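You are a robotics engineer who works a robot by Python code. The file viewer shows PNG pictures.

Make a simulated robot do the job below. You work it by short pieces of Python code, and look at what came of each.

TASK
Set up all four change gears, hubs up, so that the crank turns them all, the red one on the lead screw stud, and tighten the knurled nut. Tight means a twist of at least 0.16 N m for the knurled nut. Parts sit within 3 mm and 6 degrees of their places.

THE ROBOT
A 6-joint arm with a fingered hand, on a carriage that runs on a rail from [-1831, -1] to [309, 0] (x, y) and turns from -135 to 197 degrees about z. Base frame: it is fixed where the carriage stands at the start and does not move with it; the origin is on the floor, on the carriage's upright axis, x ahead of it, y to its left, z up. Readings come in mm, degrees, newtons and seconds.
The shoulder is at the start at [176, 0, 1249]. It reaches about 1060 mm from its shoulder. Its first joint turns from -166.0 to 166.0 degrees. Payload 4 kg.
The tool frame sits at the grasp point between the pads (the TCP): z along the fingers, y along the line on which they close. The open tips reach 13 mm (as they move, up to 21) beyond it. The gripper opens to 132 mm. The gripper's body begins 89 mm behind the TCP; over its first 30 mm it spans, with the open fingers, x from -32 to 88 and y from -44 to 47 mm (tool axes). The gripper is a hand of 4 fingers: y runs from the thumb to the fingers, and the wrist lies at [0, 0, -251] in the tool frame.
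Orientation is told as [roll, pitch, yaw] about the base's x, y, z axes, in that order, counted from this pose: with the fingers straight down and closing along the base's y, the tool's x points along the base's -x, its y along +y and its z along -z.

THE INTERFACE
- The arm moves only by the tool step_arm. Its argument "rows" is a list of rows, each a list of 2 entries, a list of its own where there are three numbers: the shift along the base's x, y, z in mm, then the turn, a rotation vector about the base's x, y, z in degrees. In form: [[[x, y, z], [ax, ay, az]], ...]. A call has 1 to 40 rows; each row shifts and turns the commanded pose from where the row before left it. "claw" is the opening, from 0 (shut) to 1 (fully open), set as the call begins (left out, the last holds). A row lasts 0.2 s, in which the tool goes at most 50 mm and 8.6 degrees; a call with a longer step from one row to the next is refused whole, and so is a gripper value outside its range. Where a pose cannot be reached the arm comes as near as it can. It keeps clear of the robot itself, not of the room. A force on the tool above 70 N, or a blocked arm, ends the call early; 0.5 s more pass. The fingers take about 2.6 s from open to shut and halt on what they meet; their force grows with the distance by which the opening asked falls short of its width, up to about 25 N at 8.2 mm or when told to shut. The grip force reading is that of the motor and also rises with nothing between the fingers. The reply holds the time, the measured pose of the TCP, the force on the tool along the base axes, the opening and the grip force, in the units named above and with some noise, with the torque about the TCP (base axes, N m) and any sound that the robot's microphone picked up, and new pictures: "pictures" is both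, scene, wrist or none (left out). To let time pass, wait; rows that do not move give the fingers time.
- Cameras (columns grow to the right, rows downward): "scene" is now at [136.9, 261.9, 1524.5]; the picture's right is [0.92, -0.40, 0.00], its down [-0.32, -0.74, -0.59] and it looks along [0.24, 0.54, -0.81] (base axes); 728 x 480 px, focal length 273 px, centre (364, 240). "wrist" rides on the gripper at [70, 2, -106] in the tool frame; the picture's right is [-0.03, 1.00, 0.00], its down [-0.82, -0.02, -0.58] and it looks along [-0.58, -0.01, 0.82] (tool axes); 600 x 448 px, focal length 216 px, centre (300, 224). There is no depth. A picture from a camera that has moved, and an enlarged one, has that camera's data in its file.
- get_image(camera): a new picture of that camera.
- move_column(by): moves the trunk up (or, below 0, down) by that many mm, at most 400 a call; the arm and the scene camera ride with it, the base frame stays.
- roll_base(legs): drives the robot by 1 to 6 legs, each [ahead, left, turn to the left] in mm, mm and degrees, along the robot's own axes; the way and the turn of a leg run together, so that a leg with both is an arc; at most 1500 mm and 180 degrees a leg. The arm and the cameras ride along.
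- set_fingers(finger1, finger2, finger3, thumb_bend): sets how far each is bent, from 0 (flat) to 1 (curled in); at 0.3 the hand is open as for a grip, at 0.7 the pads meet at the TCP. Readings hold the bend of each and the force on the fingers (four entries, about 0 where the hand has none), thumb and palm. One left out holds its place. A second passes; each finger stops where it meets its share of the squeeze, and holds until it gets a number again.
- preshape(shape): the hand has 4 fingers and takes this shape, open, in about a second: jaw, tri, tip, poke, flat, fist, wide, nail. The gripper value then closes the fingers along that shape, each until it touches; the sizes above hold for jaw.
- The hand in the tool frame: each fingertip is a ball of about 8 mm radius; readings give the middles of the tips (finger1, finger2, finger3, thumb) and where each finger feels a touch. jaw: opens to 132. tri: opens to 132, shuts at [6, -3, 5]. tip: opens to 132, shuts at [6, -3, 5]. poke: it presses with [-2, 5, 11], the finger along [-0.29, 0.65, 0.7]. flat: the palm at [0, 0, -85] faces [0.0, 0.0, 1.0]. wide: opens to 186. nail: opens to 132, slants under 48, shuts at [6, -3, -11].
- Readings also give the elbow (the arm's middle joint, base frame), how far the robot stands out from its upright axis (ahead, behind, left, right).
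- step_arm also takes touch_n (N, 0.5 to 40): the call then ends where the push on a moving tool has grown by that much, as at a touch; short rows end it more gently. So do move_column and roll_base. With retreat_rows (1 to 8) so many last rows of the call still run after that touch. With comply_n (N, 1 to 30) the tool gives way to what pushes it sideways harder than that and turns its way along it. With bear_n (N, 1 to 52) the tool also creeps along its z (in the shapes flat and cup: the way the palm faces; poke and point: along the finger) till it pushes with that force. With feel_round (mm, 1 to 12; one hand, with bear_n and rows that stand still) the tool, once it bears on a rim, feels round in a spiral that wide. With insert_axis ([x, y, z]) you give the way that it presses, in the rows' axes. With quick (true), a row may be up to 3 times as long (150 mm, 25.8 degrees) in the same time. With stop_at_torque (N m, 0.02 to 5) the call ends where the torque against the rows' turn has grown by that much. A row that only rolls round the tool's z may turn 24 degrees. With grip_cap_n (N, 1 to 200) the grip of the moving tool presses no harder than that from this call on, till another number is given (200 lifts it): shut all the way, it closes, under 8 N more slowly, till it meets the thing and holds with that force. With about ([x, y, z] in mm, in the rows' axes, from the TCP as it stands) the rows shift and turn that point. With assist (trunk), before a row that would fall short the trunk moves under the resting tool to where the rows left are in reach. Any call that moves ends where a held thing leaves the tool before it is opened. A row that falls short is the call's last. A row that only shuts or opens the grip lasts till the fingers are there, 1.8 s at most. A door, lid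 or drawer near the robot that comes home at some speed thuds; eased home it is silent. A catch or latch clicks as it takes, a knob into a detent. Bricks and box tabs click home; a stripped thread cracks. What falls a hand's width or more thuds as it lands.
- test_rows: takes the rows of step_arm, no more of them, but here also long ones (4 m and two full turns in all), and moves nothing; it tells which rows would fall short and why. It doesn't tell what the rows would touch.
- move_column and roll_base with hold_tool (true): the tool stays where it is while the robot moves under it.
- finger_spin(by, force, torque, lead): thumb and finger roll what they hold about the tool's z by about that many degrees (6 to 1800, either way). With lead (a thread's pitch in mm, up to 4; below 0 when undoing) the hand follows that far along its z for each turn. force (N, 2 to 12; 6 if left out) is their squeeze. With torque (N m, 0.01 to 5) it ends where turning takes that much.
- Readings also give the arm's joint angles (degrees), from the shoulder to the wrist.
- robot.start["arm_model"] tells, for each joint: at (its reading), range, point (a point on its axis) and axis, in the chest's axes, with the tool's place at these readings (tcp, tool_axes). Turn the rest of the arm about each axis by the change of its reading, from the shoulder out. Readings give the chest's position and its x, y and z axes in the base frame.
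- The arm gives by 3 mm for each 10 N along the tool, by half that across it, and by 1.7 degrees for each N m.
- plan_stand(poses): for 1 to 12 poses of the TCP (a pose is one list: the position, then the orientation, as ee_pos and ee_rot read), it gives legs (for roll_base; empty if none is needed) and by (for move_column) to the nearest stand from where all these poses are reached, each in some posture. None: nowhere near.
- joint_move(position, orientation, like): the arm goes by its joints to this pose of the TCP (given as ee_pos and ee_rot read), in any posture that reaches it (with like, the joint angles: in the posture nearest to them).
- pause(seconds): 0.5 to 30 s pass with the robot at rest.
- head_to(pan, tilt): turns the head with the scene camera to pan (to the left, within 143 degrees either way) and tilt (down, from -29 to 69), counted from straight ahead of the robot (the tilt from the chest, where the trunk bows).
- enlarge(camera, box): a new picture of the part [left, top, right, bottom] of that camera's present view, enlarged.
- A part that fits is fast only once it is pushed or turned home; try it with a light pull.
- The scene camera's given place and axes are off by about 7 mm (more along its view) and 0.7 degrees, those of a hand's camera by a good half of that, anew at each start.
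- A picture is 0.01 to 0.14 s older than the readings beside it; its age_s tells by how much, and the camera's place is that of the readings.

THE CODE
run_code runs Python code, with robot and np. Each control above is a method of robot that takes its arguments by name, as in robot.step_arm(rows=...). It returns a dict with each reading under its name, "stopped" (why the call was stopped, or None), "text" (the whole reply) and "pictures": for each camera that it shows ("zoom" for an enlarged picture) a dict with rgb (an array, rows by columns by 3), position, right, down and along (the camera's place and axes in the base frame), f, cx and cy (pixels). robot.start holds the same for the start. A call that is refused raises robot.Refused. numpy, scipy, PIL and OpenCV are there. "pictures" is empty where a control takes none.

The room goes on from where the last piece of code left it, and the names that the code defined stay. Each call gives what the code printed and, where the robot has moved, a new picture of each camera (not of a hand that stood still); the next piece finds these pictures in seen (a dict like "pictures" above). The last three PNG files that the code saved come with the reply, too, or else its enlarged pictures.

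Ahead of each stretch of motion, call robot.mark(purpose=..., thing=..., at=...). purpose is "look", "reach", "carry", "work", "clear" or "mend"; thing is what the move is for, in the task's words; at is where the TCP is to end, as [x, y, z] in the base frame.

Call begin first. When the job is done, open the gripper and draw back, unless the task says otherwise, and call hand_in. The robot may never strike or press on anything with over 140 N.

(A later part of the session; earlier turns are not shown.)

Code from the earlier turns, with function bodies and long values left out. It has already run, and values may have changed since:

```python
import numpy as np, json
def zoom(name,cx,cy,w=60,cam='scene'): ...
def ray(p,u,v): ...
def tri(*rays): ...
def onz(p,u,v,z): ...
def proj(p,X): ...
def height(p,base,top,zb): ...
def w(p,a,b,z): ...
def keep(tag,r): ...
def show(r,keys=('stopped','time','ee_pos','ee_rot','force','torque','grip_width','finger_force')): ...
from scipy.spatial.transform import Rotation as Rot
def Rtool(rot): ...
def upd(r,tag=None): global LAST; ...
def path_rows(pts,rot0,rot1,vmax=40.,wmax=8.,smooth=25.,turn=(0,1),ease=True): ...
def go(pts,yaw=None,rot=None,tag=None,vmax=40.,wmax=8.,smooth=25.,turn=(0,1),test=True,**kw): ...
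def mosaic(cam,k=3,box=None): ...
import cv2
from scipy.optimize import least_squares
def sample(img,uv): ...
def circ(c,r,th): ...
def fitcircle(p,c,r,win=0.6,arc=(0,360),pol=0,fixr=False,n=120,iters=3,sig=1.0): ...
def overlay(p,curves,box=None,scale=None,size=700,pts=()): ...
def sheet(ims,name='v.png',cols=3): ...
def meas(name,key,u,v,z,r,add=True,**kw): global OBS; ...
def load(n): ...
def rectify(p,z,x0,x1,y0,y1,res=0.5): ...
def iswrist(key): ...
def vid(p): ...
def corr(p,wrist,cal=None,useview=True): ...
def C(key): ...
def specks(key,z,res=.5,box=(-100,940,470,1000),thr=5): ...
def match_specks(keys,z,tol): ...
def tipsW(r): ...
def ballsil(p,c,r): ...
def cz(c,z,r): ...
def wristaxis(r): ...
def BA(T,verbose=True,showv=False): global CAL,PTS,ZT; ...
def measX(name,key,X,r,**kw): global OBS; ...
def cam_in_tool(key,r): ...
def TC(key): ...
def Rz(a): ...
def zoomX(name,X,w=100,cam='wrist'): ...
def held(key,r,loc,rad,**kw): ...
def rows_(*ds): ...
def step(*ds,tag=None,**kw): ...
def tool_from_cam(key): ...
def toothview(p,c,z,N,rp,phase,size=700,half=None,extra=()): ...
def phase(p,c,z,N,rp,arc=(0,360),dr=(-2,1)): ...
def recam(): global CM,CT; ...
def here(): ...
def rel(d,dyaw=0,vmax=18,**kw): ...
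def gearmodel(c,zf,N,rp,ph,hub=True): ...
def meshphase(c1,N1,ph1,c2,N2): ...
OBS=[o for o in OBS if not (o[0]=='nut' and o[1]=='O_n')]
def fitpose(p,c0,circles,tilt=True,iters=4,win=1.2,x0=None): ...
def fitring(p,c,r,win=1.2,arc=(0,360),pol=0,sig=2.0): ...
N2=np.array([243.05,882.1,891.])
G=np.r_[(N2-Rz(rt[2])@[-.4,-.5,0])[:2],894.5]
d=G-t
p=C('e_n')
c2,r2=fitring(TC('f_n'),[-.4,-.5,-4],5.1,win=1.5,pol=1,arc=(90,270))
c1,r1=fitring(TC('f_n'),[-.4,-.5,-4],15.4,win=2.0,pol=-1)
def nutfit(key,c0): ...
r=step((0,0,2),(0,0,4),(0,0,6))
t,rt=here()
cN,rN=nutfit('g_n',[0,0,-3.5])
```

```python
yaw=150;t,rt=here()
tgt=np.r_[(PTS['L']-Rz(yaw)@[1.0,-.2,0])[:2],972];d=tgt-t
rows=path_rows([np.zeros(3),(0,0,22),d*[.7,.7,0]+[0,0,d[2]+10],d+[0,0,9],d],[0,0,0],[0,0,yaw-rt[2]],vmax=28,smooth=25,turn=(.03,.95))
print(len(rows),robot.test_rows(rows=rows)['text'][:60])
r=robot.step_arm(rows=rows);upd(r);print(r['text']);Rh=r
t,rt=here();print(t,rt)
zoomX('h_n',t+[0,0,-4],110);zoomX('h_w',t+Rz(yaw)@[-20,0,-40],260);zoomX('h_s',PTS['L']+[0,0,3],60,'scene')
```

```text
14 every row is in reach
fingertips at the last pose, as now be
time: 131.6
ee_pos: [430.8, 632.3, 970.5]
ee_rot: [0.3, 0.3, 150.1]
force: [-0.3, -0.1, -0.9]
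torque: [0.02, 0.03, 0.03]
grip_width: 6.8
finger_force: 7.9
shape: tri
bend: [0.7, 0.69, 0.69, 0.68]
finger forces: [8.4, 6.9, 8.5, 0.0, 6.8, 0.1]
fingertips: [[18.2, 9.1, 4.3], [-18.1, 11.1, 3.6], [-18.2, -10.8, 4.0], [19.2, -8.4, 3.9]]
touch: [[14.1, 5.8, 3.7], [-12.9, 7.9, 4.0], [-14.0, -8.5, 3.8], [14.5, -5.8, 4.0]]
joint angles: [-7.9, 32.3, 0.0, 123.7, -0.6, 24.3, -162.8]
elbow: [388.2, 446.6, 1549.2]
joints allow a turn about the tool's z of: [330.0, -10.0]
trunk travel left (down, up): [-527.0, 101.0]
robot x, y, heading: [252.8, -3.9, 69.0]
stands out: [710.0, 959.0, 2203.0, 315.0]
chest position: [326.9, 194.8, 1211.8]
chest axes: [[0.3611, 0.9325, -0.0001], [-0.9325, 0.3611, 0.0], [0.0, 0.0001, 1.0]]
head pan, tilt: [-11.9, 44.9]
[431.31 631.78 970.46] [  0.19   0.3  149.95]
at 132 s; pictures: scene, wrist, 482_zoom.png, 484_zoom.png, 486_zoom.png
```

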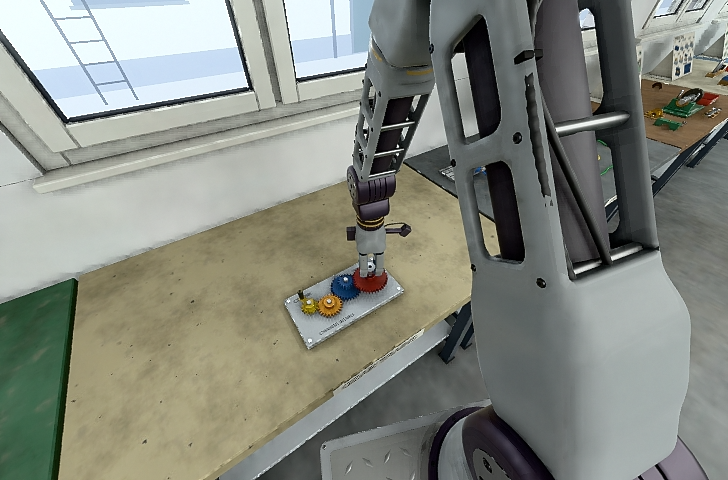

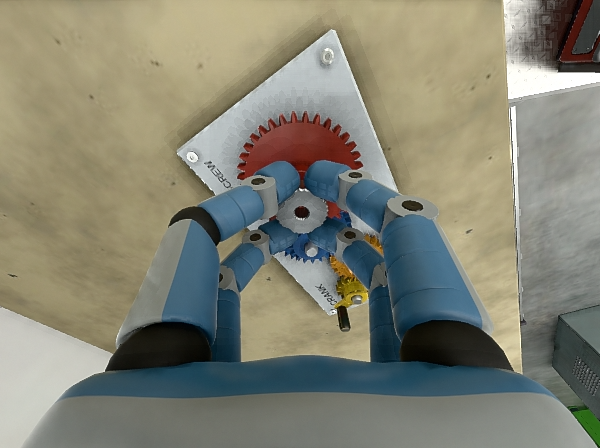

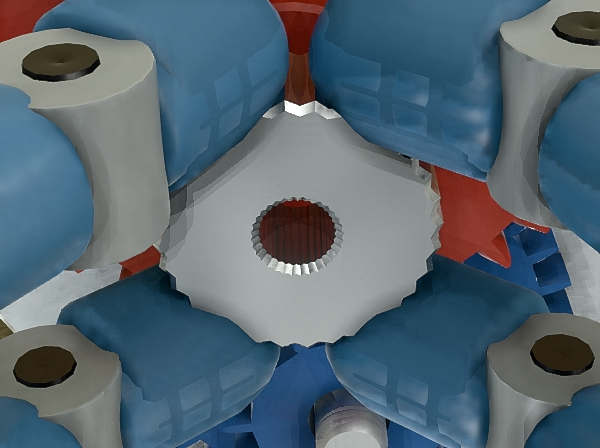

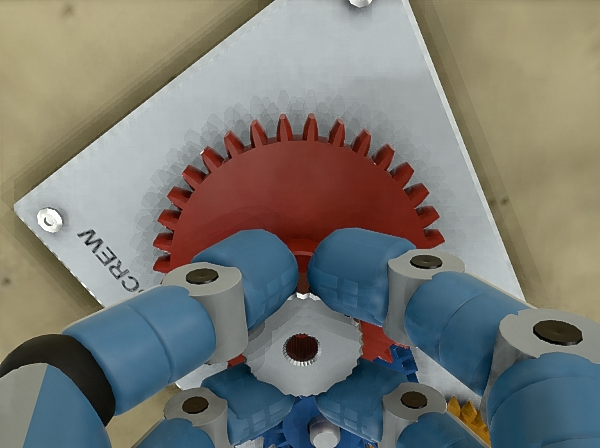

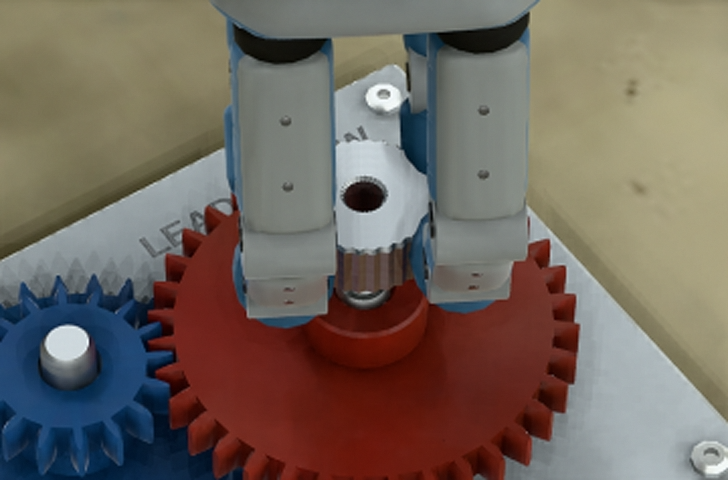

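```python
zoomX('h_s1',PTS['scr1']);zoomX('h_S3',PTS['S3']);zoomX('h_sw',PTS['L']+[0,0,-10],110,'scene')
X2=onz(C('h_w'),50,219,897.8);print(X2);zoomX('h_s2',X2)
ims=[measX('scr1','h_s1',PTS['scr1'],1.72,win=.7),measX('S3','h_S3',PTS['S3'],4.7,win=.7,pol=-1),measX('scr2','h_s2',X2,1.72,win=.7),
     measX('scr1','h_sw',PTS['scr1'],1.72,win=.6),measX('S3','h_s',PTS['S3'],4.7,win=.7,pol=-1),measX('scr2','h_s',X2,1.72,win=.7)]
Xn=t+Rz(150)@[1,-.2,-3.5]
def holefit(key,X):
    c,r=fitring(C(key),X,4.7,win=.9,pol=0,sig=1.5);return c,r
cw,rw=fitring(C('h_n'),Xn,5.0,win=1.0,pol=1,arc=(240,420));cs,rs=fitring(C('h_s'),Xn,4.2,win=1.2,pol=1);print(cw,rw,cs,rs)
ims+=[overlay(C('h_n'),[cz(cw,cw[2],rw)],size=300,pts=[cw]),overlay(C('h_s'),[cz(cs,cs[2],rs)],size=300,pts=[cs])]
sheet(ims,'v38.png',cols=4)
```

```text
[488.27 702.99 897.8 ]
scr1 h_s1 d [ 0.68 -0.36  0.  ] r 1.70 e 0.025
S3 h_S3 d [ 1.43 -0.65  0.  ] r 4.67 e 0.017
scr2 h_s2 d [-0.4   0.56  0.  ] r 1.19 e 0.037
scr1 h_sw d [-0.22 -0.14  0.  ] r 1.89 e 0.006
S3 h_s d [-0.14 -0.28  0.  ] r 4.71 e 0.038
scr2 h_s d [0.26 0.12 0.  ] r 1.89 e 0.004
[430.63 632.95 966.96] 4.652311516314992 [431.86 633.67 966.96] 4.382325754472812
at 132 s; pictures: v38.png
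```

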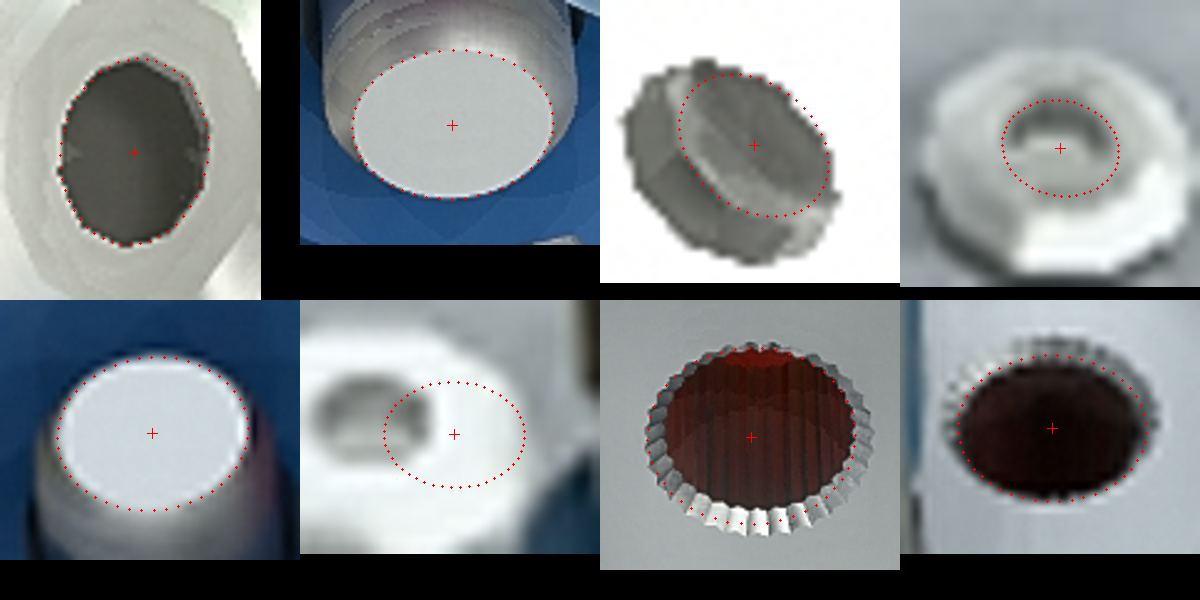

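```python
OBS=[o for o in OBS if o[0]!='scr2']
def localize(items):
    """shift of a view's camera from features of known place: items = (key,u,v,X)"""
    def f(x):
        res=[]
        for k,u,v,X in items:
            p=dict(C(k));p['position']=p['position']+x[:3];Rm=Rot.from_rotvec(x[3:],degrees=True).as_matrix()
            for a in ('right','down','along'): p[a]=Rm@p[a]
            res+=list((proj(p,X)-[u,v])*((X-p['position'])@p['along'])/p['f']/.12)
        return np.r_[res,x[:3]/1.,x[3:]/.08]
    return least_squares(f,np.zeros(6)).x
def shifted(k,x):
    p=dict(C(k));p['position']=p['position']+x[:3];Rm=Rot.from_rotvec(x[3:],degrees=True).as_matrix()
    for a in ('right','down','along'): p[a]=Rm@p[a]
    return p
def items(keys): return [(o[1],o[2],o[3],PTS[o[0]]) for o in OBS if o[1] in keys]
xw=localize(items(('h_s1','h_S3')));xs=localize(items(('h_s','h_sw')));print(xw,xs)
pw,ps_=C('h_n'),C('h_s')
uw=proj(pw,cw+Rz(150)@[.13,.37,0]);us=proj(ps_,cs-.36*ps_['down']+.05*ps_['right'])
Nn=tri(ray(shifted('h_n',xw),*uw),ray(shifted('h_s',xs),*us));print(Nn,'to go',PTS['L']-Nn[0])
# the red gear is concentric with the stud: a check in both pictures
x1,_=fitpose(shifted('h_w',xw),PTS['L']*[1,1,0]+[0,0,938],[(-11,41.875,(250,410),-1)],tilt=False,win=1);print('red by wrist',x1)
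x2,_=fitpose(shifted('h_s',xs),PTS['L']*[1,1,0]+[0,0,938],[(-11,41.875,(140,370),-1)],tilt=False,win=1);print('red by scene',x2)
N_=Nn[0]
sheet([overlay(shifted('h_n',xw),[cz(N_,N_[2],4.95),cz(N_,N_[2]-.8,16)],box=[130,80,470,370],scale=2.2),overlay(shifted('h_s',xs),[cz(N_,N_[2],4.95),cz(N_,N_[2]-.8,16),cz(N_,N_[2]-11.5,16),cz(PTS['L'],938.2,14)],box=[270,110,470,390],scale=2.4)],'v39.png')
```

```text
[-0.65  0.35  0.74  0.02  0.02  0.04] [-0.09 -0.08  0.37  0.01 -0.   -0.01]
(array([430.9 , 632.26, 970.02]), [0.06308333981679286, 0.06308333981676319]) to go [  0.28   0.62 -19.4 ]
red by wrist [431.16 632.69 937.88   0.    -0.  ]
red by scene [432.39 634.07 935.49   0.     0.  ]
at 132 s; pictures: v39.png
```

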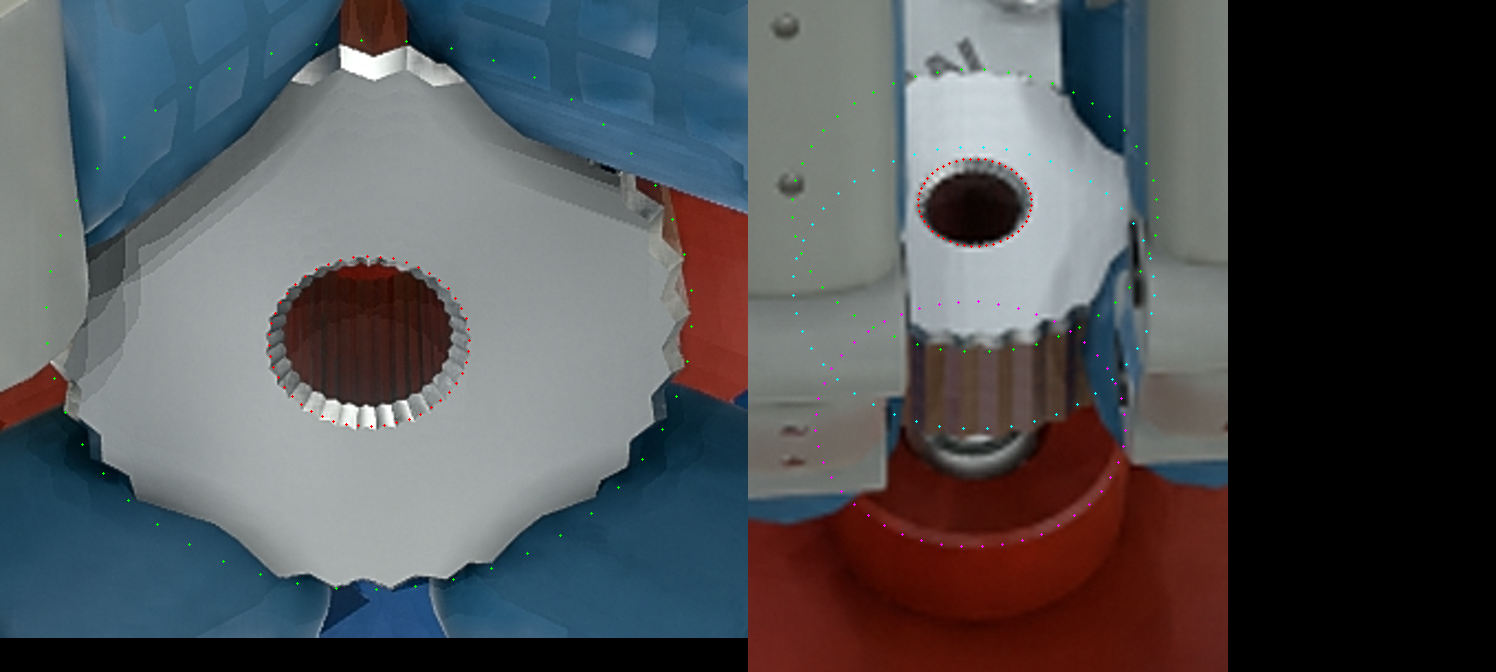

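```python
r=step((.28,.6,-2),(0,0,-2),*[(0,0,-1)]*8,touch_n=3.5);print(r['text']);Ri=r
t,rt=here();print(t,rt)
def look_nut(tag):
    t,rt=here()
    zoomX(tag+'_n',t+[0,0,-2],110);zoomX(tag+'_w',t+Rz(rt[2])@[-20,0,-35],260);zoomX(tag+'_s',PTS['L']+[0,0,-2],60,'scene')
look_nut('i')
x1,cur=fitpose(TC('i_w'),Rz(-rt[2])@(PTS['L']*[1,1,0]+[0,0,938]-t),[(-11,41.875,(115,245),-1)],tilt=False,win=2,iters=6);print('stud axis in hand',x1)
a=overlay(TC('i_n'),[cz(x1,-1.2,4.95),cz(x1,-2,16)],box=[130,80,470,370],scale=2.2)
b=overlay(shifted('i_s',xs),[cz(PTS['L'],t[2]-.5,4.95),cz(PTS['L'],t[2]-1.3,16),cz(PTS['L'],938.2,14)],box=[270,110,470,390],scale=2.4)
sheet([a,b],'v40.png')
```

```text
{'stopped': None, 'time': 133.8, 'ee_pos': [431.8, 632.7, 959.2], 'ee_rot': [0.3, 0.3, 150.0], 'force': [-1.0, -0.6, -1.0], 'torque': [-0.01, -0.01, 0.01], 'grip_width': 7.2, 'finger_force': 7.9}
time: 133.8
ee_pos: [431.8, 632.7, 959.2]
ee_rot: [0.3, 0.3, 150.0]
force: [-1.0, -0.6, -1.0]
torque: [-0.01, -0.01, 0.01]
grip_width: 7.2
finger_force: 7.9
shape: tri
bend: [0.7, 0.69, 0.69, 0.68]
finger forces: [8.8, 7.1, 8.7, 0.0, 6.6, 0.1]
fingertips: [[18.2, 9.1, 4.3], [-18.1, 11.1, 3.6], [-18.2, -10.8, 4.0], [19.2, -8.4, 3.9]]
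touch: [[13.5, 5.6, 4.0], [-13.0, 7.9, 3.7], [-13.9, -7.7, 3.9], [14.6, -6.8, 4.8]]
joint angles: [-7.9, 33.7, 0.0, 123.5, -0.6, 23.1, -162.7]
elbow: [389.8, 457.7, 1541.3]
joints allow a turn about the tool's z of: [330.0, -10.0]
trunk travel left (down, up): [-527.0, 101.0]
robot x, y, heading: [252.8, -3.9, 69.0]
stands out: [711.0, 959.0, 2203.0, 315.0]
chest position: [326.8, 194.7, 1211.9]
chest axes: [[0.3611, 0.9325, 0.0], [-0.9325, 0.3611, 0.0], [0.0, 0.0, 1.0]]
head pan, tilt: [-11.9, 44.9]
[430.7  633.77 961.19] [  0.14   0.2  149.94]
stud axis in hand [  0.01   0.32 -23.48  -0.     0.  ]
at 134 s; pictures: scene, wrist, v40.png
```

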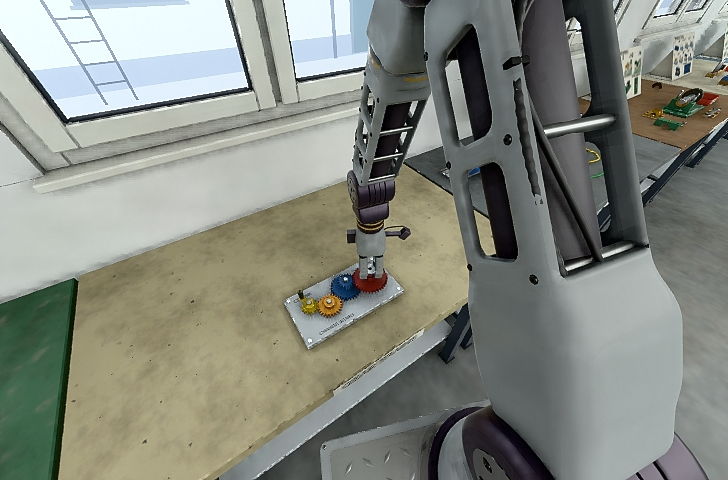

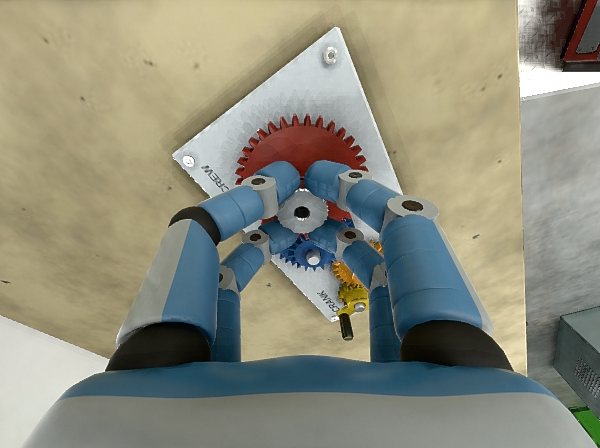

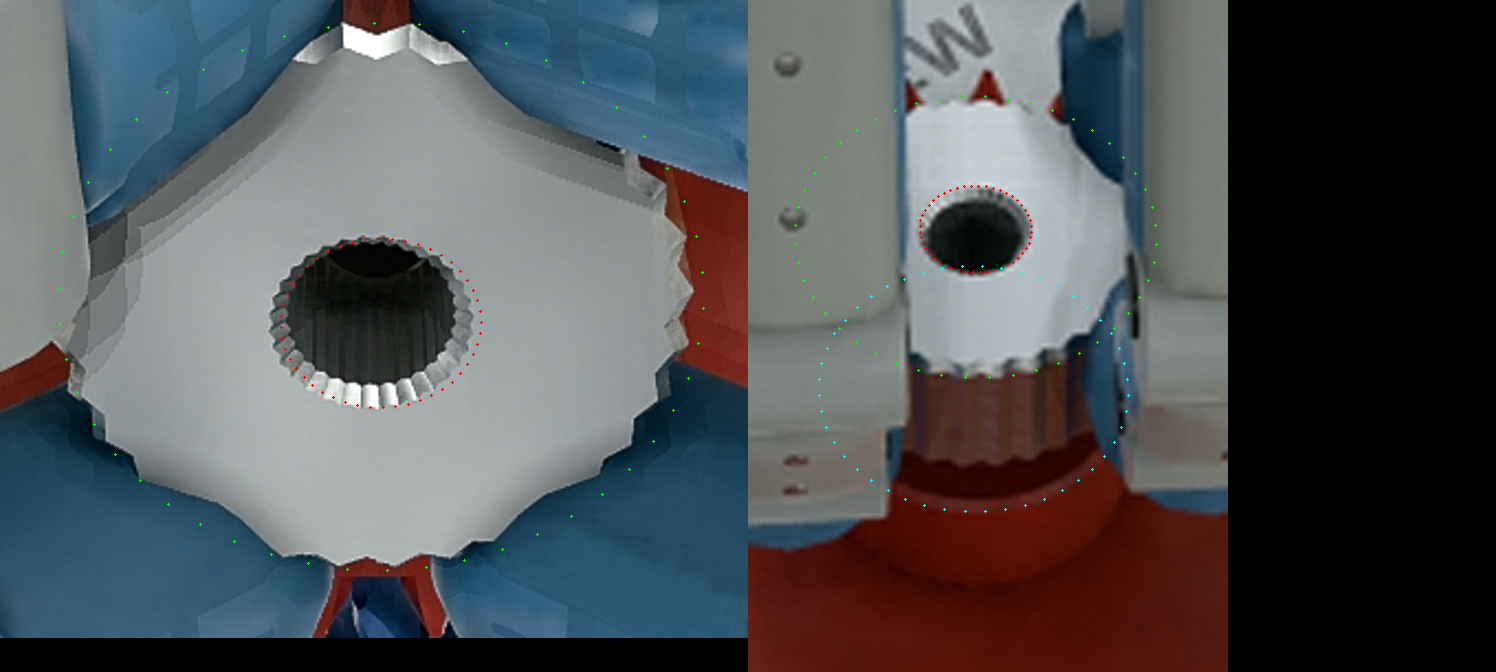

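```python
r=step(*[(0,0,-.8)]*10,touch_n=3.5);print(r['text']);Rj=r
t,rt=here();print(t,rt)
look_nut('j')
x1,cur=fitpose(TC('j_w'),Rz(-rt[2])@(PTS['L']*[1,1,0]+[0,0,938]-t),[(-11,41.875,(115,245),-1)],tilt=False,win=2,iters=6);print('stud axis in hand',x1)
a=overlay(TC('j_n'),[cz(x1,-1.2,4.95),cz(x1,-2,16)],box=[130,80,470,370],scale=2.2)
b=overlay(shifted('j_s',xs),[cz(PTS['L'],t[2]-.5,4.95),cz(PTS['L'],t[2]-1.3,16),cz(PTS['L'],938.2,14)],box=[270,110,470,390],scale=2.4)
sheet([a,b],'v41.png')
```

```text
{'stopped': "stopped in row 3: the force on the tool changed by as much as was asked; the commanded pose now lies on the row's line, as far along as the tool got", 'time': 134.8, 'ee_pos': [431.6, 631.9, 958.4], 'ee_rot': [0.3, 0.3, 150.0], 'force': [-0.8, -0.4, -0.9], 'torque': [-0.01, 0.03, -0.04], 'grip_width': 7.3, 'finger_force': 8.3}
time: 134.8
ee_pos: [431.6, 631.9, 958.4]
ee_rot: [0.3, 0.3, 150.0]
force: [-0.8, -0.4, -0.9]
torque: [-0.01, 0.03, -0.04]
grip_width: 7.3
finger_force: 8.3
shape: tri
bend: [0.7, 0.69, 0.69, 0.68]
finger forces: [9.1, 7.4, 9.2, 0.0, 7.0, 0.1]
fingertips: [[18.2, 9.1, 4.3], [-18.6, 11.4, 4.2], [-18.2, -10.8, 4.0], [18.9, -7.9, 4.0]]
touch: [[13.8, 6.8, 3.6], [-12.3, 8.3, 3.7], [-13.7, -6.9, 3.8], [14.1, -5.8, 3.8]]
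joint angles: [-7.9, 33.8, 0.0, 123.6, -0.6, 22.9, -162.7]
elbow: [387.6, 457.2, 1542.6]
joints allow a turn about the tool's z of: [330.0, -10.0]
trunk travel left (down, up): [-527.0, 101.0]
robot x, y, heading: [252.8, -3.9, 69.0]
stands out: [711.0, 959.0, 2203.0, 315.0]
chest position: [326.8, 194.7, 1211.9]
chest axes: [[0.3611, 0.9325, 0.0], [-0.9325, 0.3611, 0.0], [0.0, 0.0, 1.0]]
head pan, tilt: [-11.9, 44.9]
stopped in row 3: the force on the tool changed by as much as was asked; the commanded pose now lies on the row's line, as far along as the tool got
[432.14 632.02 959.9 ] [  0.12   0.36 149.99]
stud axis in hand [  0.02  -0.01 -22.29  -0.     0.  ]
at 135 s; pictures: scene, wrist, v41.png
```

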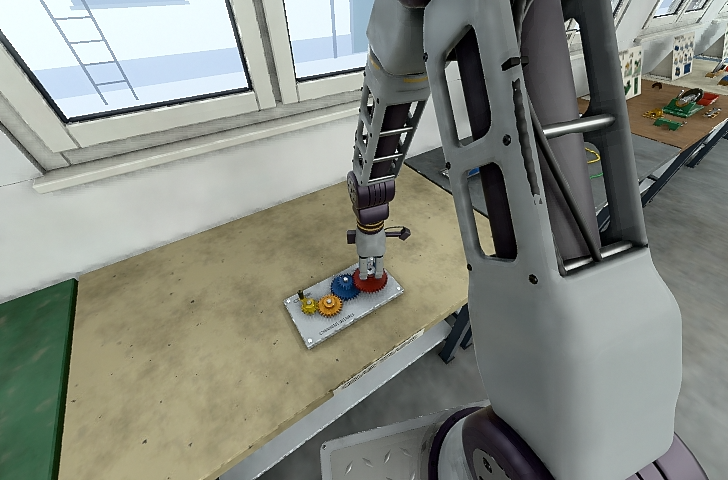

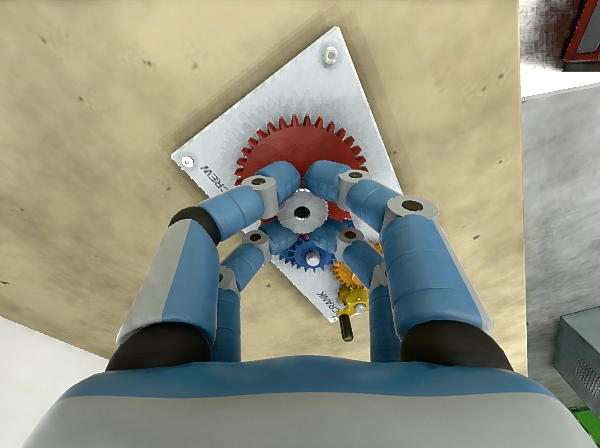

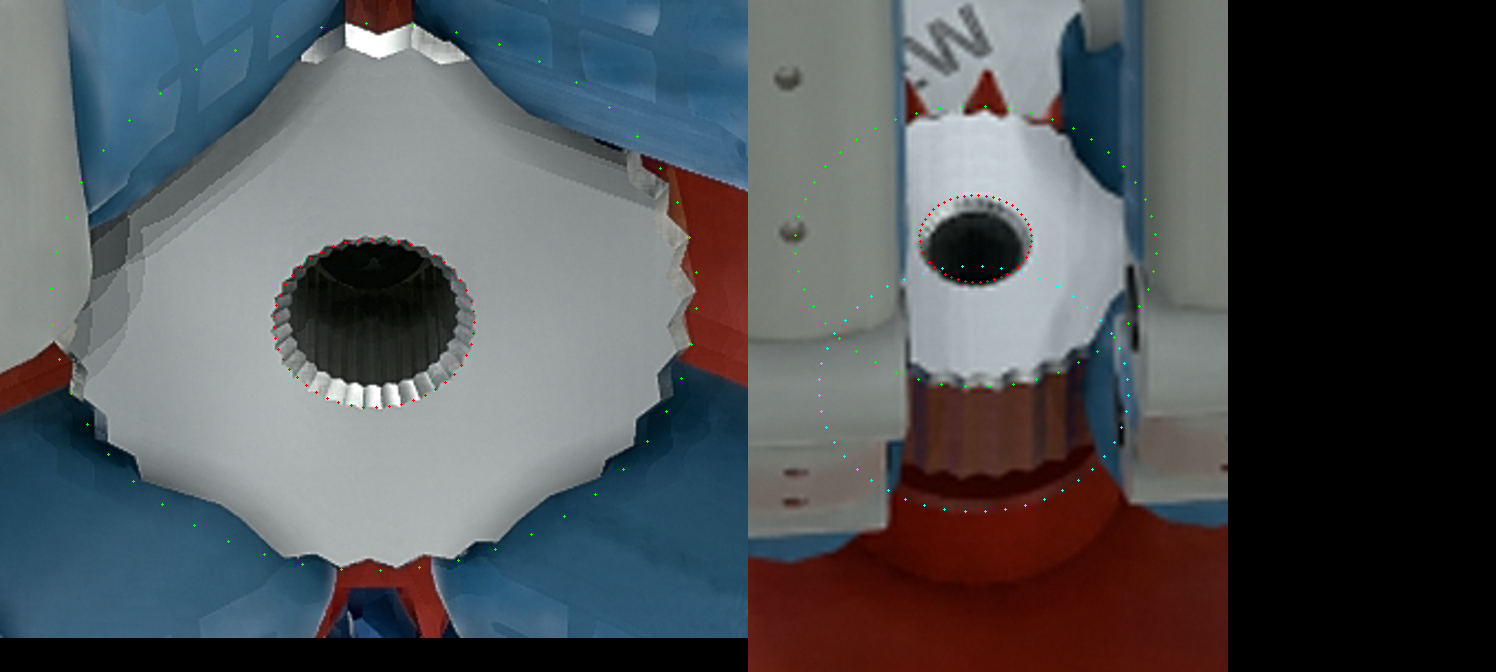

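```python
robot.mark(purpose='work',thing='knurled nut',at=[PTS['L'][0],PTS['L'][1],955])
def roll(total,rate=22.,dz=0):
    n=int(np.ceil(abs(total)/rate))+1;w_=np.ones(n);w_[0]=w_[-1]=.5;w_=w_/w_.sum()
    return [[[0,0,0],[0,0,float(total*q)]] for q in w_]
rows=roll(-322,20)
print(robot.test_rows(rows=rows)['text'][:80])
r=robot.step_arm(rows=rows,bear_n=3,stop_at_torque=0.1);upd(r);print(r['text']);Rk=r
def state(tag):
    t,rt=here();look_nut(tag)
    x1,cur=fitpose(TC(tag+'_w'),Rz(-rt[2])@(PTS['L']*[1,1,0]+[0,0,938]-t),[(-11,41.875,(115,245),-1)],tilt=False,win=2,iters=6);print(t,rt,'stud axis in hand',x1[:3])
    a=overlay(TC(tag+'_n'),[cz(x1,-1.2,4.95),cz(x1,-2,16)],box=[130,80,470,370],scale=2.2)
    b=overlay(shifted(tag+'_s',xs),[cz(PTS['L'],958.8,4.95),cz(PTS['L'],958,16),cz(PTS['L'],938.2,14)],box=[220,110,520,390],scale=2.4)
    sheet([a,b],f'st_{tag}.png');return t,rt,x1
state('k');
```

```text
every row is in reach
fingertips at the last pose, as now bent (base frame): [[4
time: 139.0
ee_pos: [431.8, 631.4, 958.0]
ee_rot: [0.2, 0.2, -172.2]
force: [-1.4, -2.2, 0.7]
torque: [0.01, -0.01, 0.03]
grip_width: 7.2
finger_force: 8.4
shape: tri
bend: [0.7, 0.69, 0.69, 0.68]
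finger forces: [10.7, 9.0, 10.4, 0.0, 6.9, 0.1]
fingertips: [[18.2, 9.1, 4.3], [-17.8, 9.7, 3.6], [-18.2, -10.8, 4.0], [19.2, -9.2, 4.7]]
touch: [[13.5, 6.3, 4.0], [-13.8, 7.9, 4.4], [-14.0, -8.0, 3.6], [14.5, -6.2, 4.0]]
joint angles: [-7.8, 34.0, 0.0, 123.7, -0.6, 22.6, 159.4]
elbow: [390.1, 455.5, 1538.0]
joints allow a turn about the tool's z of: [10.0, -330.0]
trunk travel left (down, up): [-527.0, 101.0]
robot x, y, heading: [252.8, -3.9, 69.0]
stands out: [715.0, 959.0, 2203.0, 315.0]
chest position: [326.7, 194.6, 1211.9]
chest axes: [[0.3611, 0.9325, 0.0001], [-0.9325, 0.3611, 0.0], [-0.0001, -0.0001, 1.0]]
head pan, tilt: [-11.9, 44.9]
[432.55 632.79 958.14] [   0.24    0.16 -172.18] stud axis in hand [  0.1   -0.17 -20.95]
at 139 s; pictures: scene, wrist, st_k.png
```

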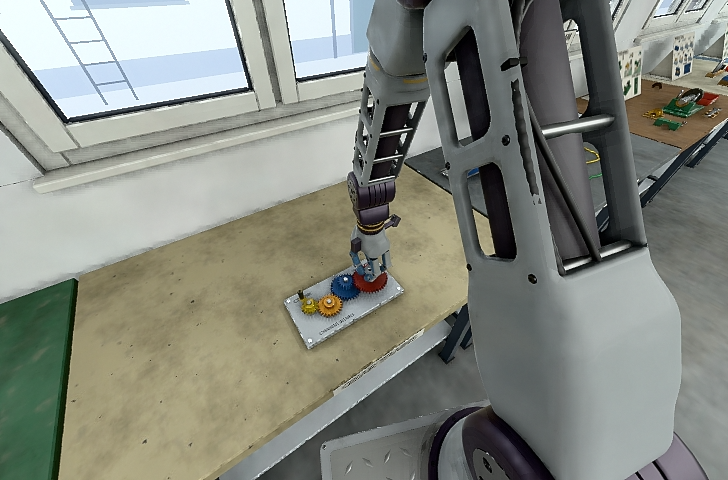

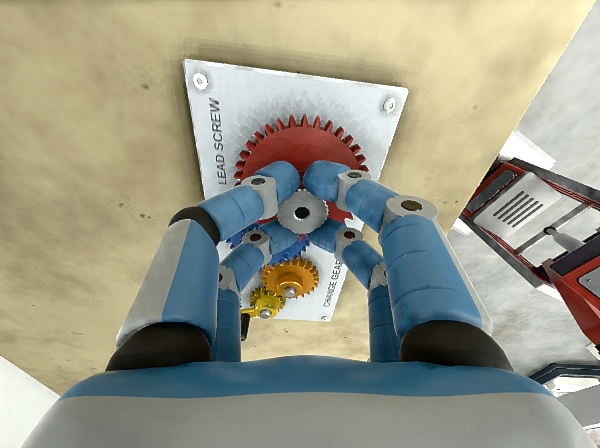

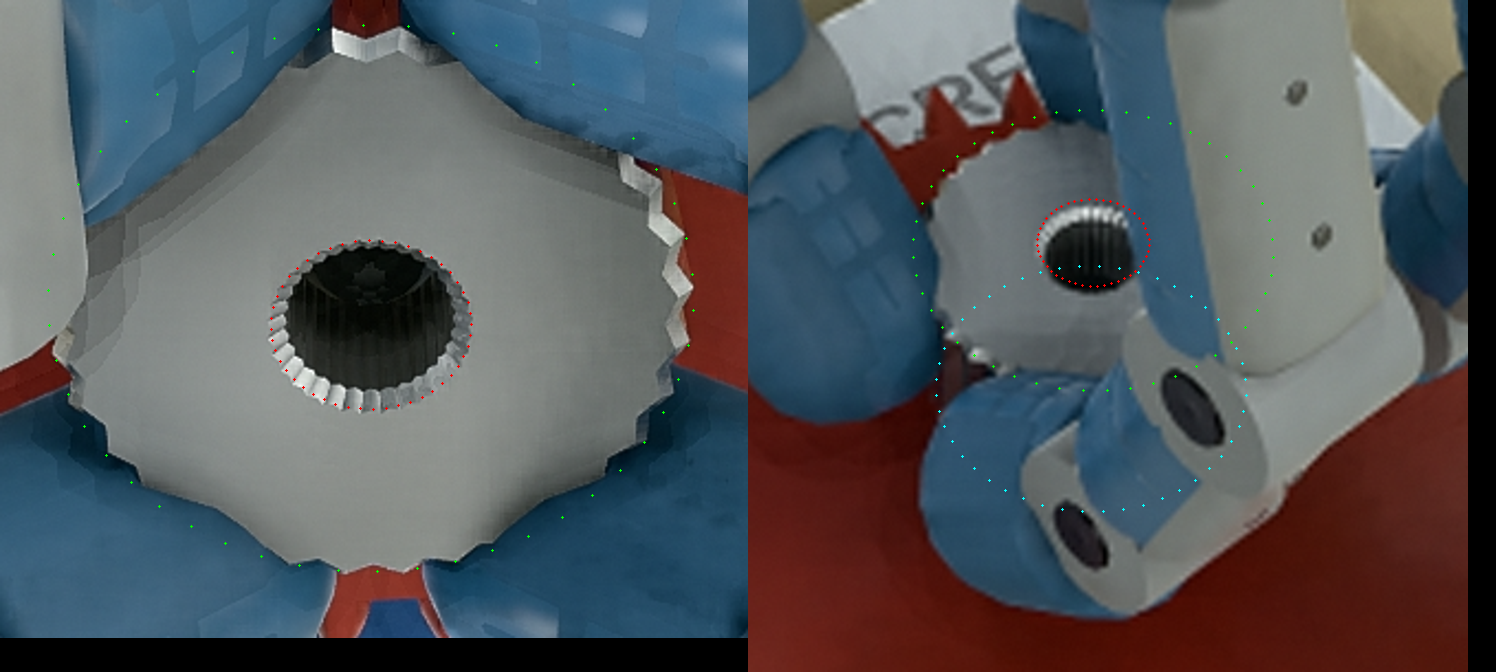

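```python
def windback(dz,total=324):
    rows=[[[0,0,0],[0,0,0]],[[0,0,dz],[0,0,8]]]+[[[0,0,0],[0,0,q]] for q in ([18]+[(total-8-18-12)/12.5]*12+[(total-8-18-12)/25,12])]
    r=robot.step_arm(rows=rows,claw=0.22);upd(r);show(r);print(r['finger forces'],r['joint angles']);return r
r=windback(-2.0)
t,rt,x1=state('l')
p=shifted('l_s',xs);L=PTS['L']
def ringz(p,r,z0,arc,pol=0,win=2.0):
    th=np.radians(np.linspace(*arc,80));zs=np.linspace(z0-win,z0+win,161);img=cv2.GaussianBlur(p['rgb'].astype(np.float32),(0,0),1.)
    I=np.array([sample(img,proj(p,circ(np.array([L[0],L[1],z]),r,th))).mean(0) for z in zs]);G=np.gradient(I,axis=0)
    g=np.linalg.norm(G,axis=1);return zs[g.argmax()]
b=overlay(p,[cz(L,957.7,4.95),cz(L,956.9,15.7),cz(L,944.5,15.7),cz(L,938.2,14),cz(L,927,14)],box=[270,130,470,390],scale=3.4);b.save('v42.png')
```

```text
{'stopped': None, 'time': 143.5, 'ee_pos': [432.9, 632.6, 955.4], 'ee_rot': [0.3, 0.1, 152.1], 'force': [-0.4, -0.5, 0.0], 'torque': [0.02, 0.02, 0.0], 'grip_width': 29.6, 'finger_force': 0.0}
[0.0, 0.0, 0.0, 0.0, 0.0, 0.1] [-7.7, 34.4, 0.0, 123.5, -0.2, 22.5, -165.3]
[432.38 633.85 954.18] [  0.29   0.12 151.99] stud axis in hand [  0.16   0.66 -17.46]
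at 143 s; pictures: scene, wrist, st_l.png, v42.png
```

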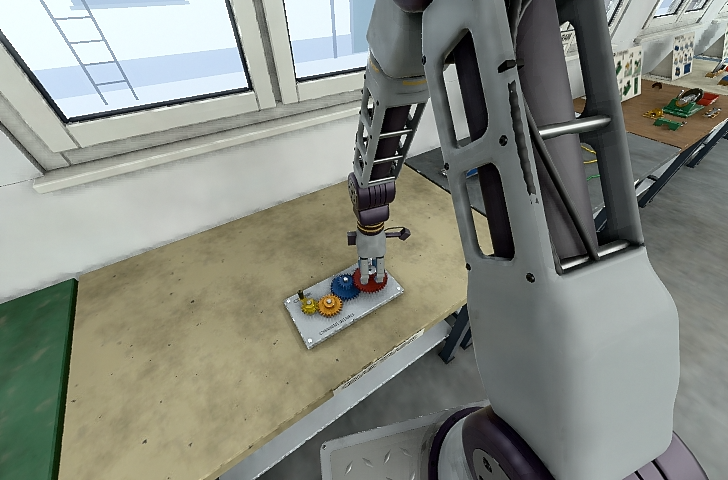

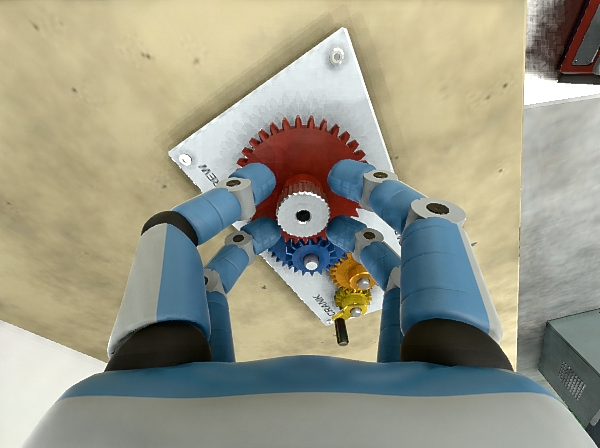

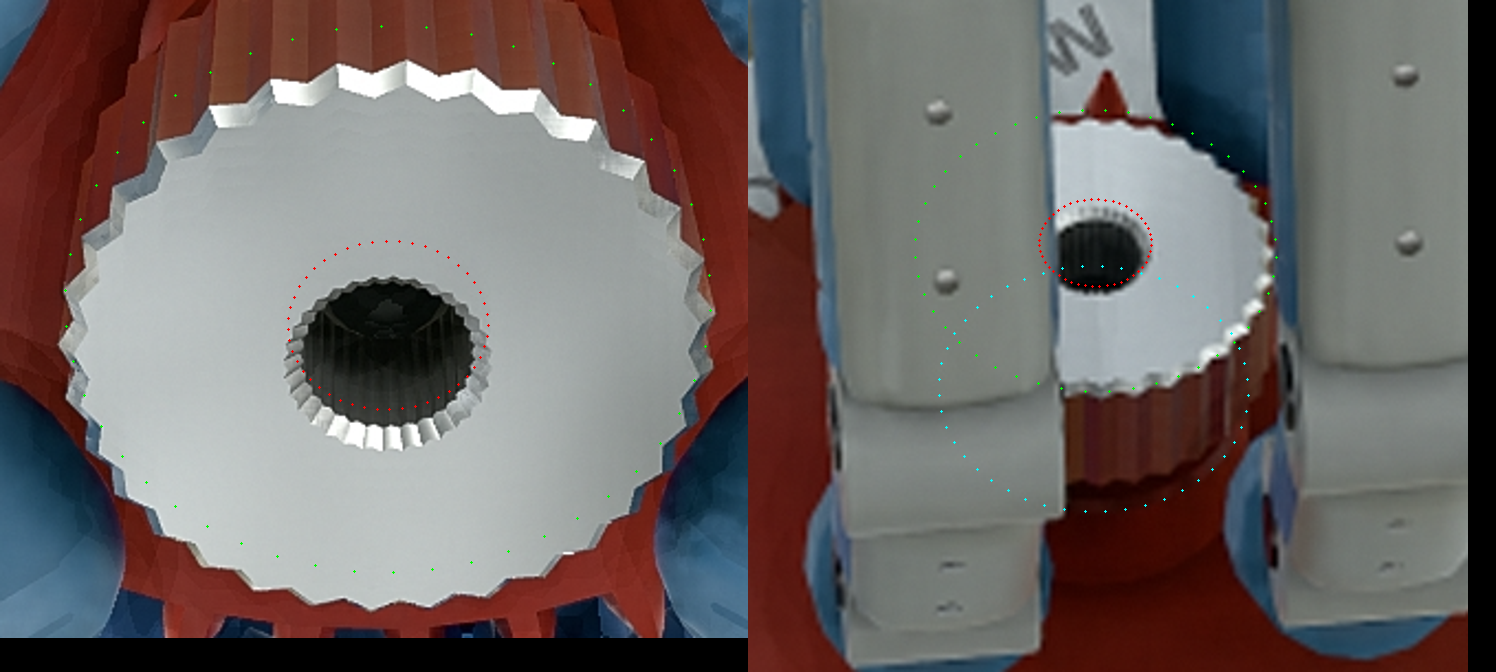

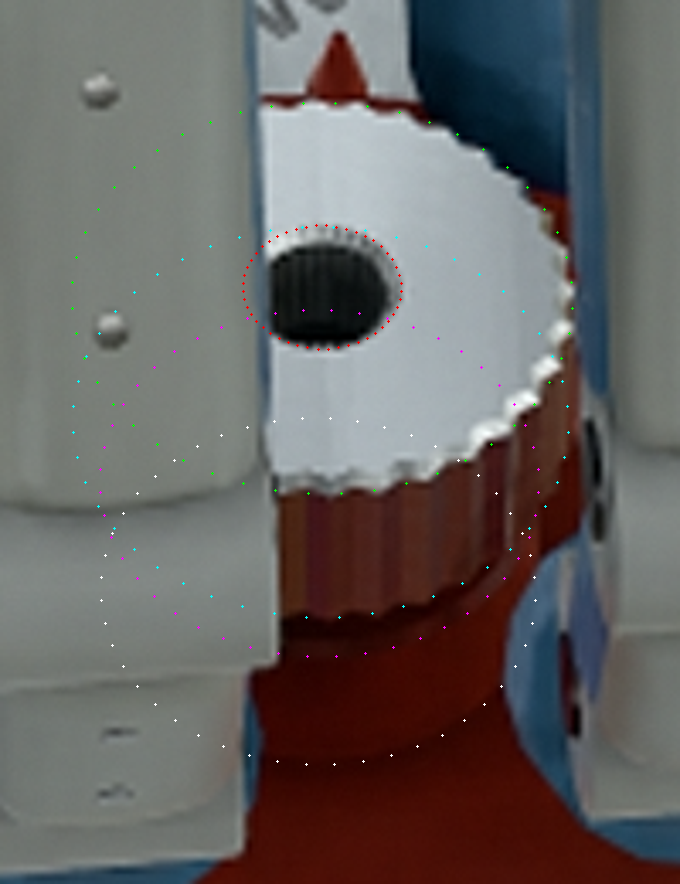

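```python
def stroke(total=-324,rate=21,tq=0.1,cap=9):
    rows=[[[0,0,0],[0,0,0]]]+roll(total,rate)
    r=robot.step_arm(rows=rows,claw=0.0,grip_cap_n=cap,stop_at_torque=tq);upd(r);show(r);print(r['finger forces'],r['joint angles'][-1],[l for l in r['text'].split('\n') if 'sound' in l]);return r
def nutz(tag):
    zoomX(tag,PTS['L']+[0,0,-2],60,'scene');p=shifted(tag,xs)
    z=ringz(p,4.1,955.5,(200,300),win=4);return z
r=stroke()
if not r['stopped']:
    r=windback(-0.3)
    t,rt,x1=state('m')
    p=shifted('m_s',xs);b=overlay(p,[cz(L,956.6,4.95),cz(L,955.8,15.7),cz(L,943.4,15.7),cz(L,938.2,14)],box=[270,130,470,390],scale=3.4);b.save('v43.png')
```

```text
{'stopped': None, 'time': 148.4, 'ee_pos': [432.6, 631.8, 954.4], 'ee_rot': [0.2, -0.1, -172.2], 'force': [2.1, -0.7, -0.2], 'torque': [-0.02, 0.01, 0.01], 'grip_width': 5.3, 'finger_force': 8.5}
[9.1, 6.4, 9.3, 0.0, 5.0, 0.0] 158.2 []
{'stopped': None, 'time': 152.9, 'ee_pos': [432.3, 632.8, 954.5], 'ee_rot': [0.2, -0.1, 152.1], 'force': [-0.5, 0.2, 0.1], 'torque': [0.0, 0.03, 0.0], 'grip_width': 30.0, 'finger_force': 0.0}
[0.0, 0.0, 0.1, 0.0, 0.0, 0.0] [-7.7, 34.5, 0.0, 123.5, 0.1, 22.2, -165.7]
[431.57 633.49 955.83] [  0.14   0.09 152.13] stud axis in hand [ -0.23   1.14 -16.7 ]
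at 153 s; pictures: scene, wrist, st_m.png, v43.png
```

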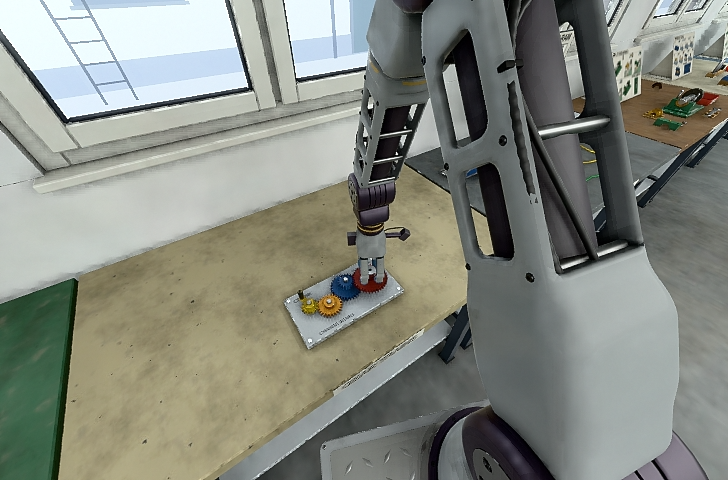

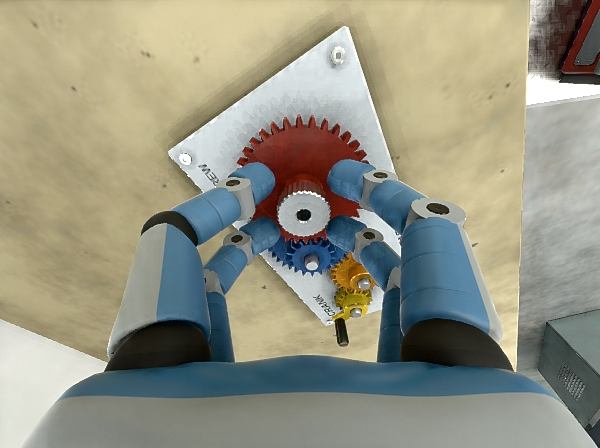

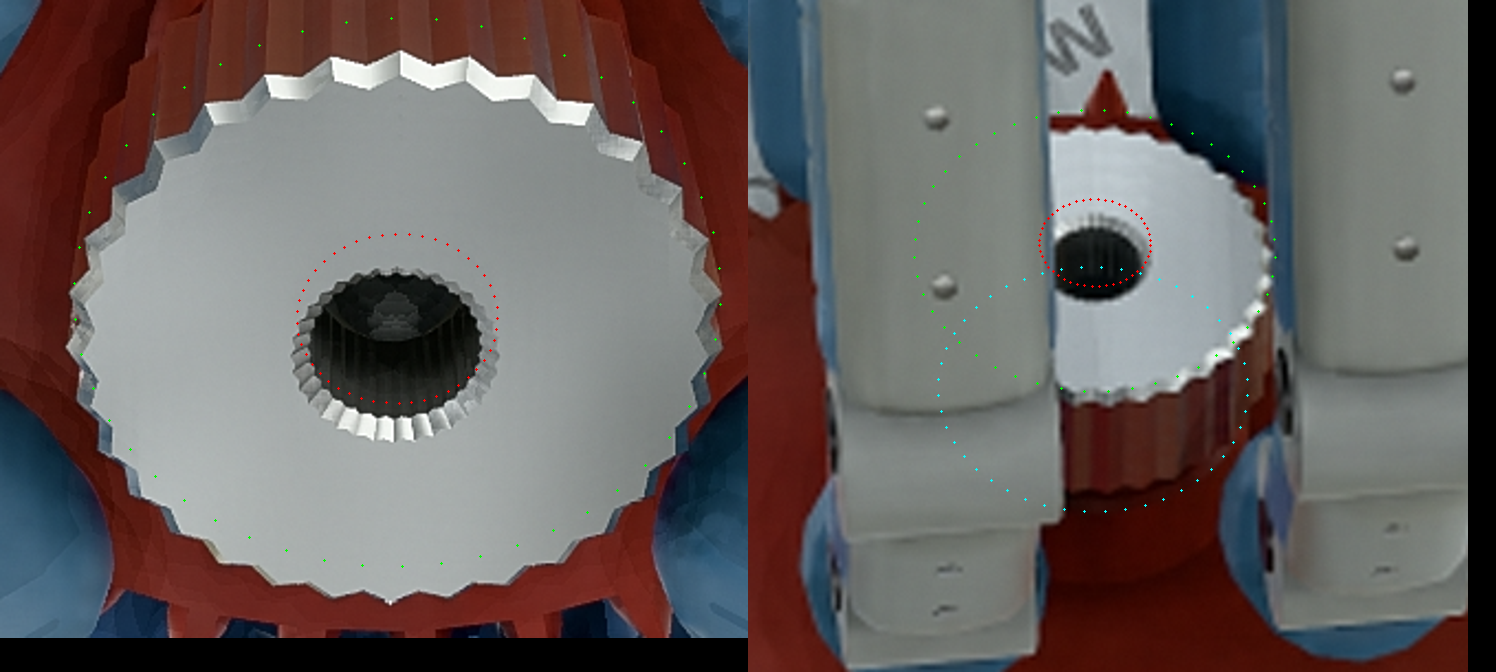

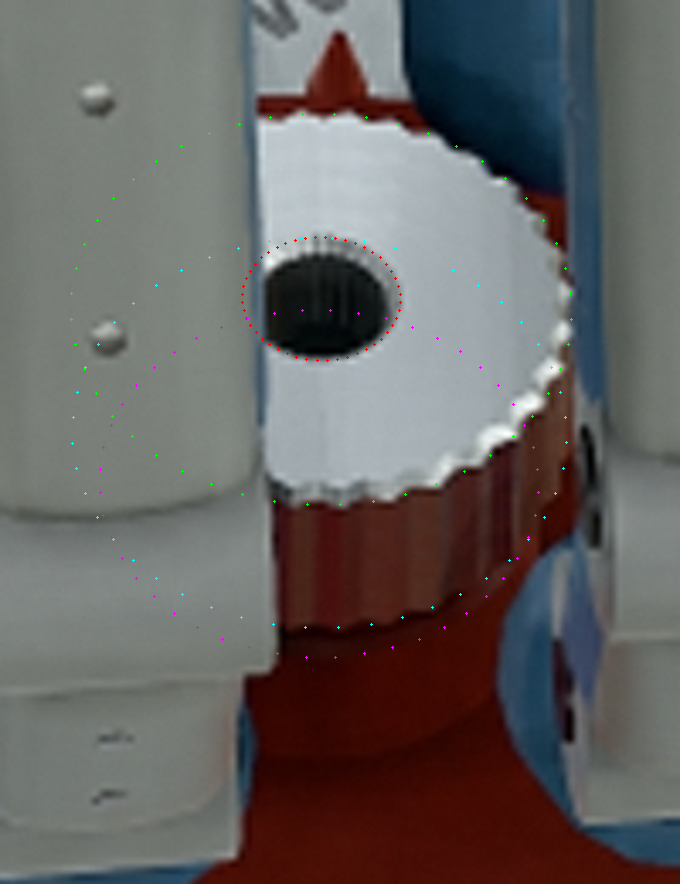

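```python
def stroke(total=-324,rate=21,tq=0.1,cap=9,shift=None):
    rows=([[list(map(float,shift)),[0,0,0]]] if shift is not None else [])+[[[0,0,0],[0,0,0]]]*(2 if shift is not None else 1)+roll(total,rate)
    r=robot.step_arm(rows=rows,claw=0.0,grip_cap_n=cap,stop_at_torque=tq);upd(r);show(r);print(r['finger forces'],r['joint angles'][-1],[l for l in r['text'].split('\n') if 'sound' in l]);return r
r=stroke(shift=(-.3,-.9,0),cap=8)
if not r['stopped']:
    r=windback(0.)
    t,rt,x1=state('n')
    p=shifted('n_s',xs);b=overlay(p,[cz(L,955.5,4.95),cz(L,954.7,15.7),cz(L,942.3,15.7),cz(L,938.2,14)],box=[270,130,470,390],scale=3.4);b.save('v44.png')
```

```text
{'stopped': None, 'time': 158.7, 'ee_pos': [432.1, 631.5, 954.4], 'ee_rot': [-0.1, 0.0, -171.7], 'force': [-2.0, 2.6, -5.3], 'torque': [0.02, 0.0, 0.06], 'grip_width': 7.6, 'finger_force': 8.3}
[8.0, 6.5, 9.7, 0.1, 6.7, 0.1] 158.2 []
{'stopped': None, 'time': 164.4, 'ee_pos': [431.7, 631.7, 955.4], 'ee_rot': [0.2, 0.1, 151.9], 'force': [0.9, -0.1, 0.1], 'torque': [0.01, -0.01, -0.03], 'grip_width': 29.5, 'finger_force': 0.0}
[0.1, 0.1, 0.0, 0.0, 0.1, 0.1] [-7.7, 34.3, 0.0, 123.8, -0.2, 22.2, -165.2]
[432.45 631.99 955.5 ] [  0.11   0.11 151.95] stud axis in hand [  0.66  -0.42 -17.63]
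at 164 s; pictures: scene, wrist, st_n.png, v44.png
```

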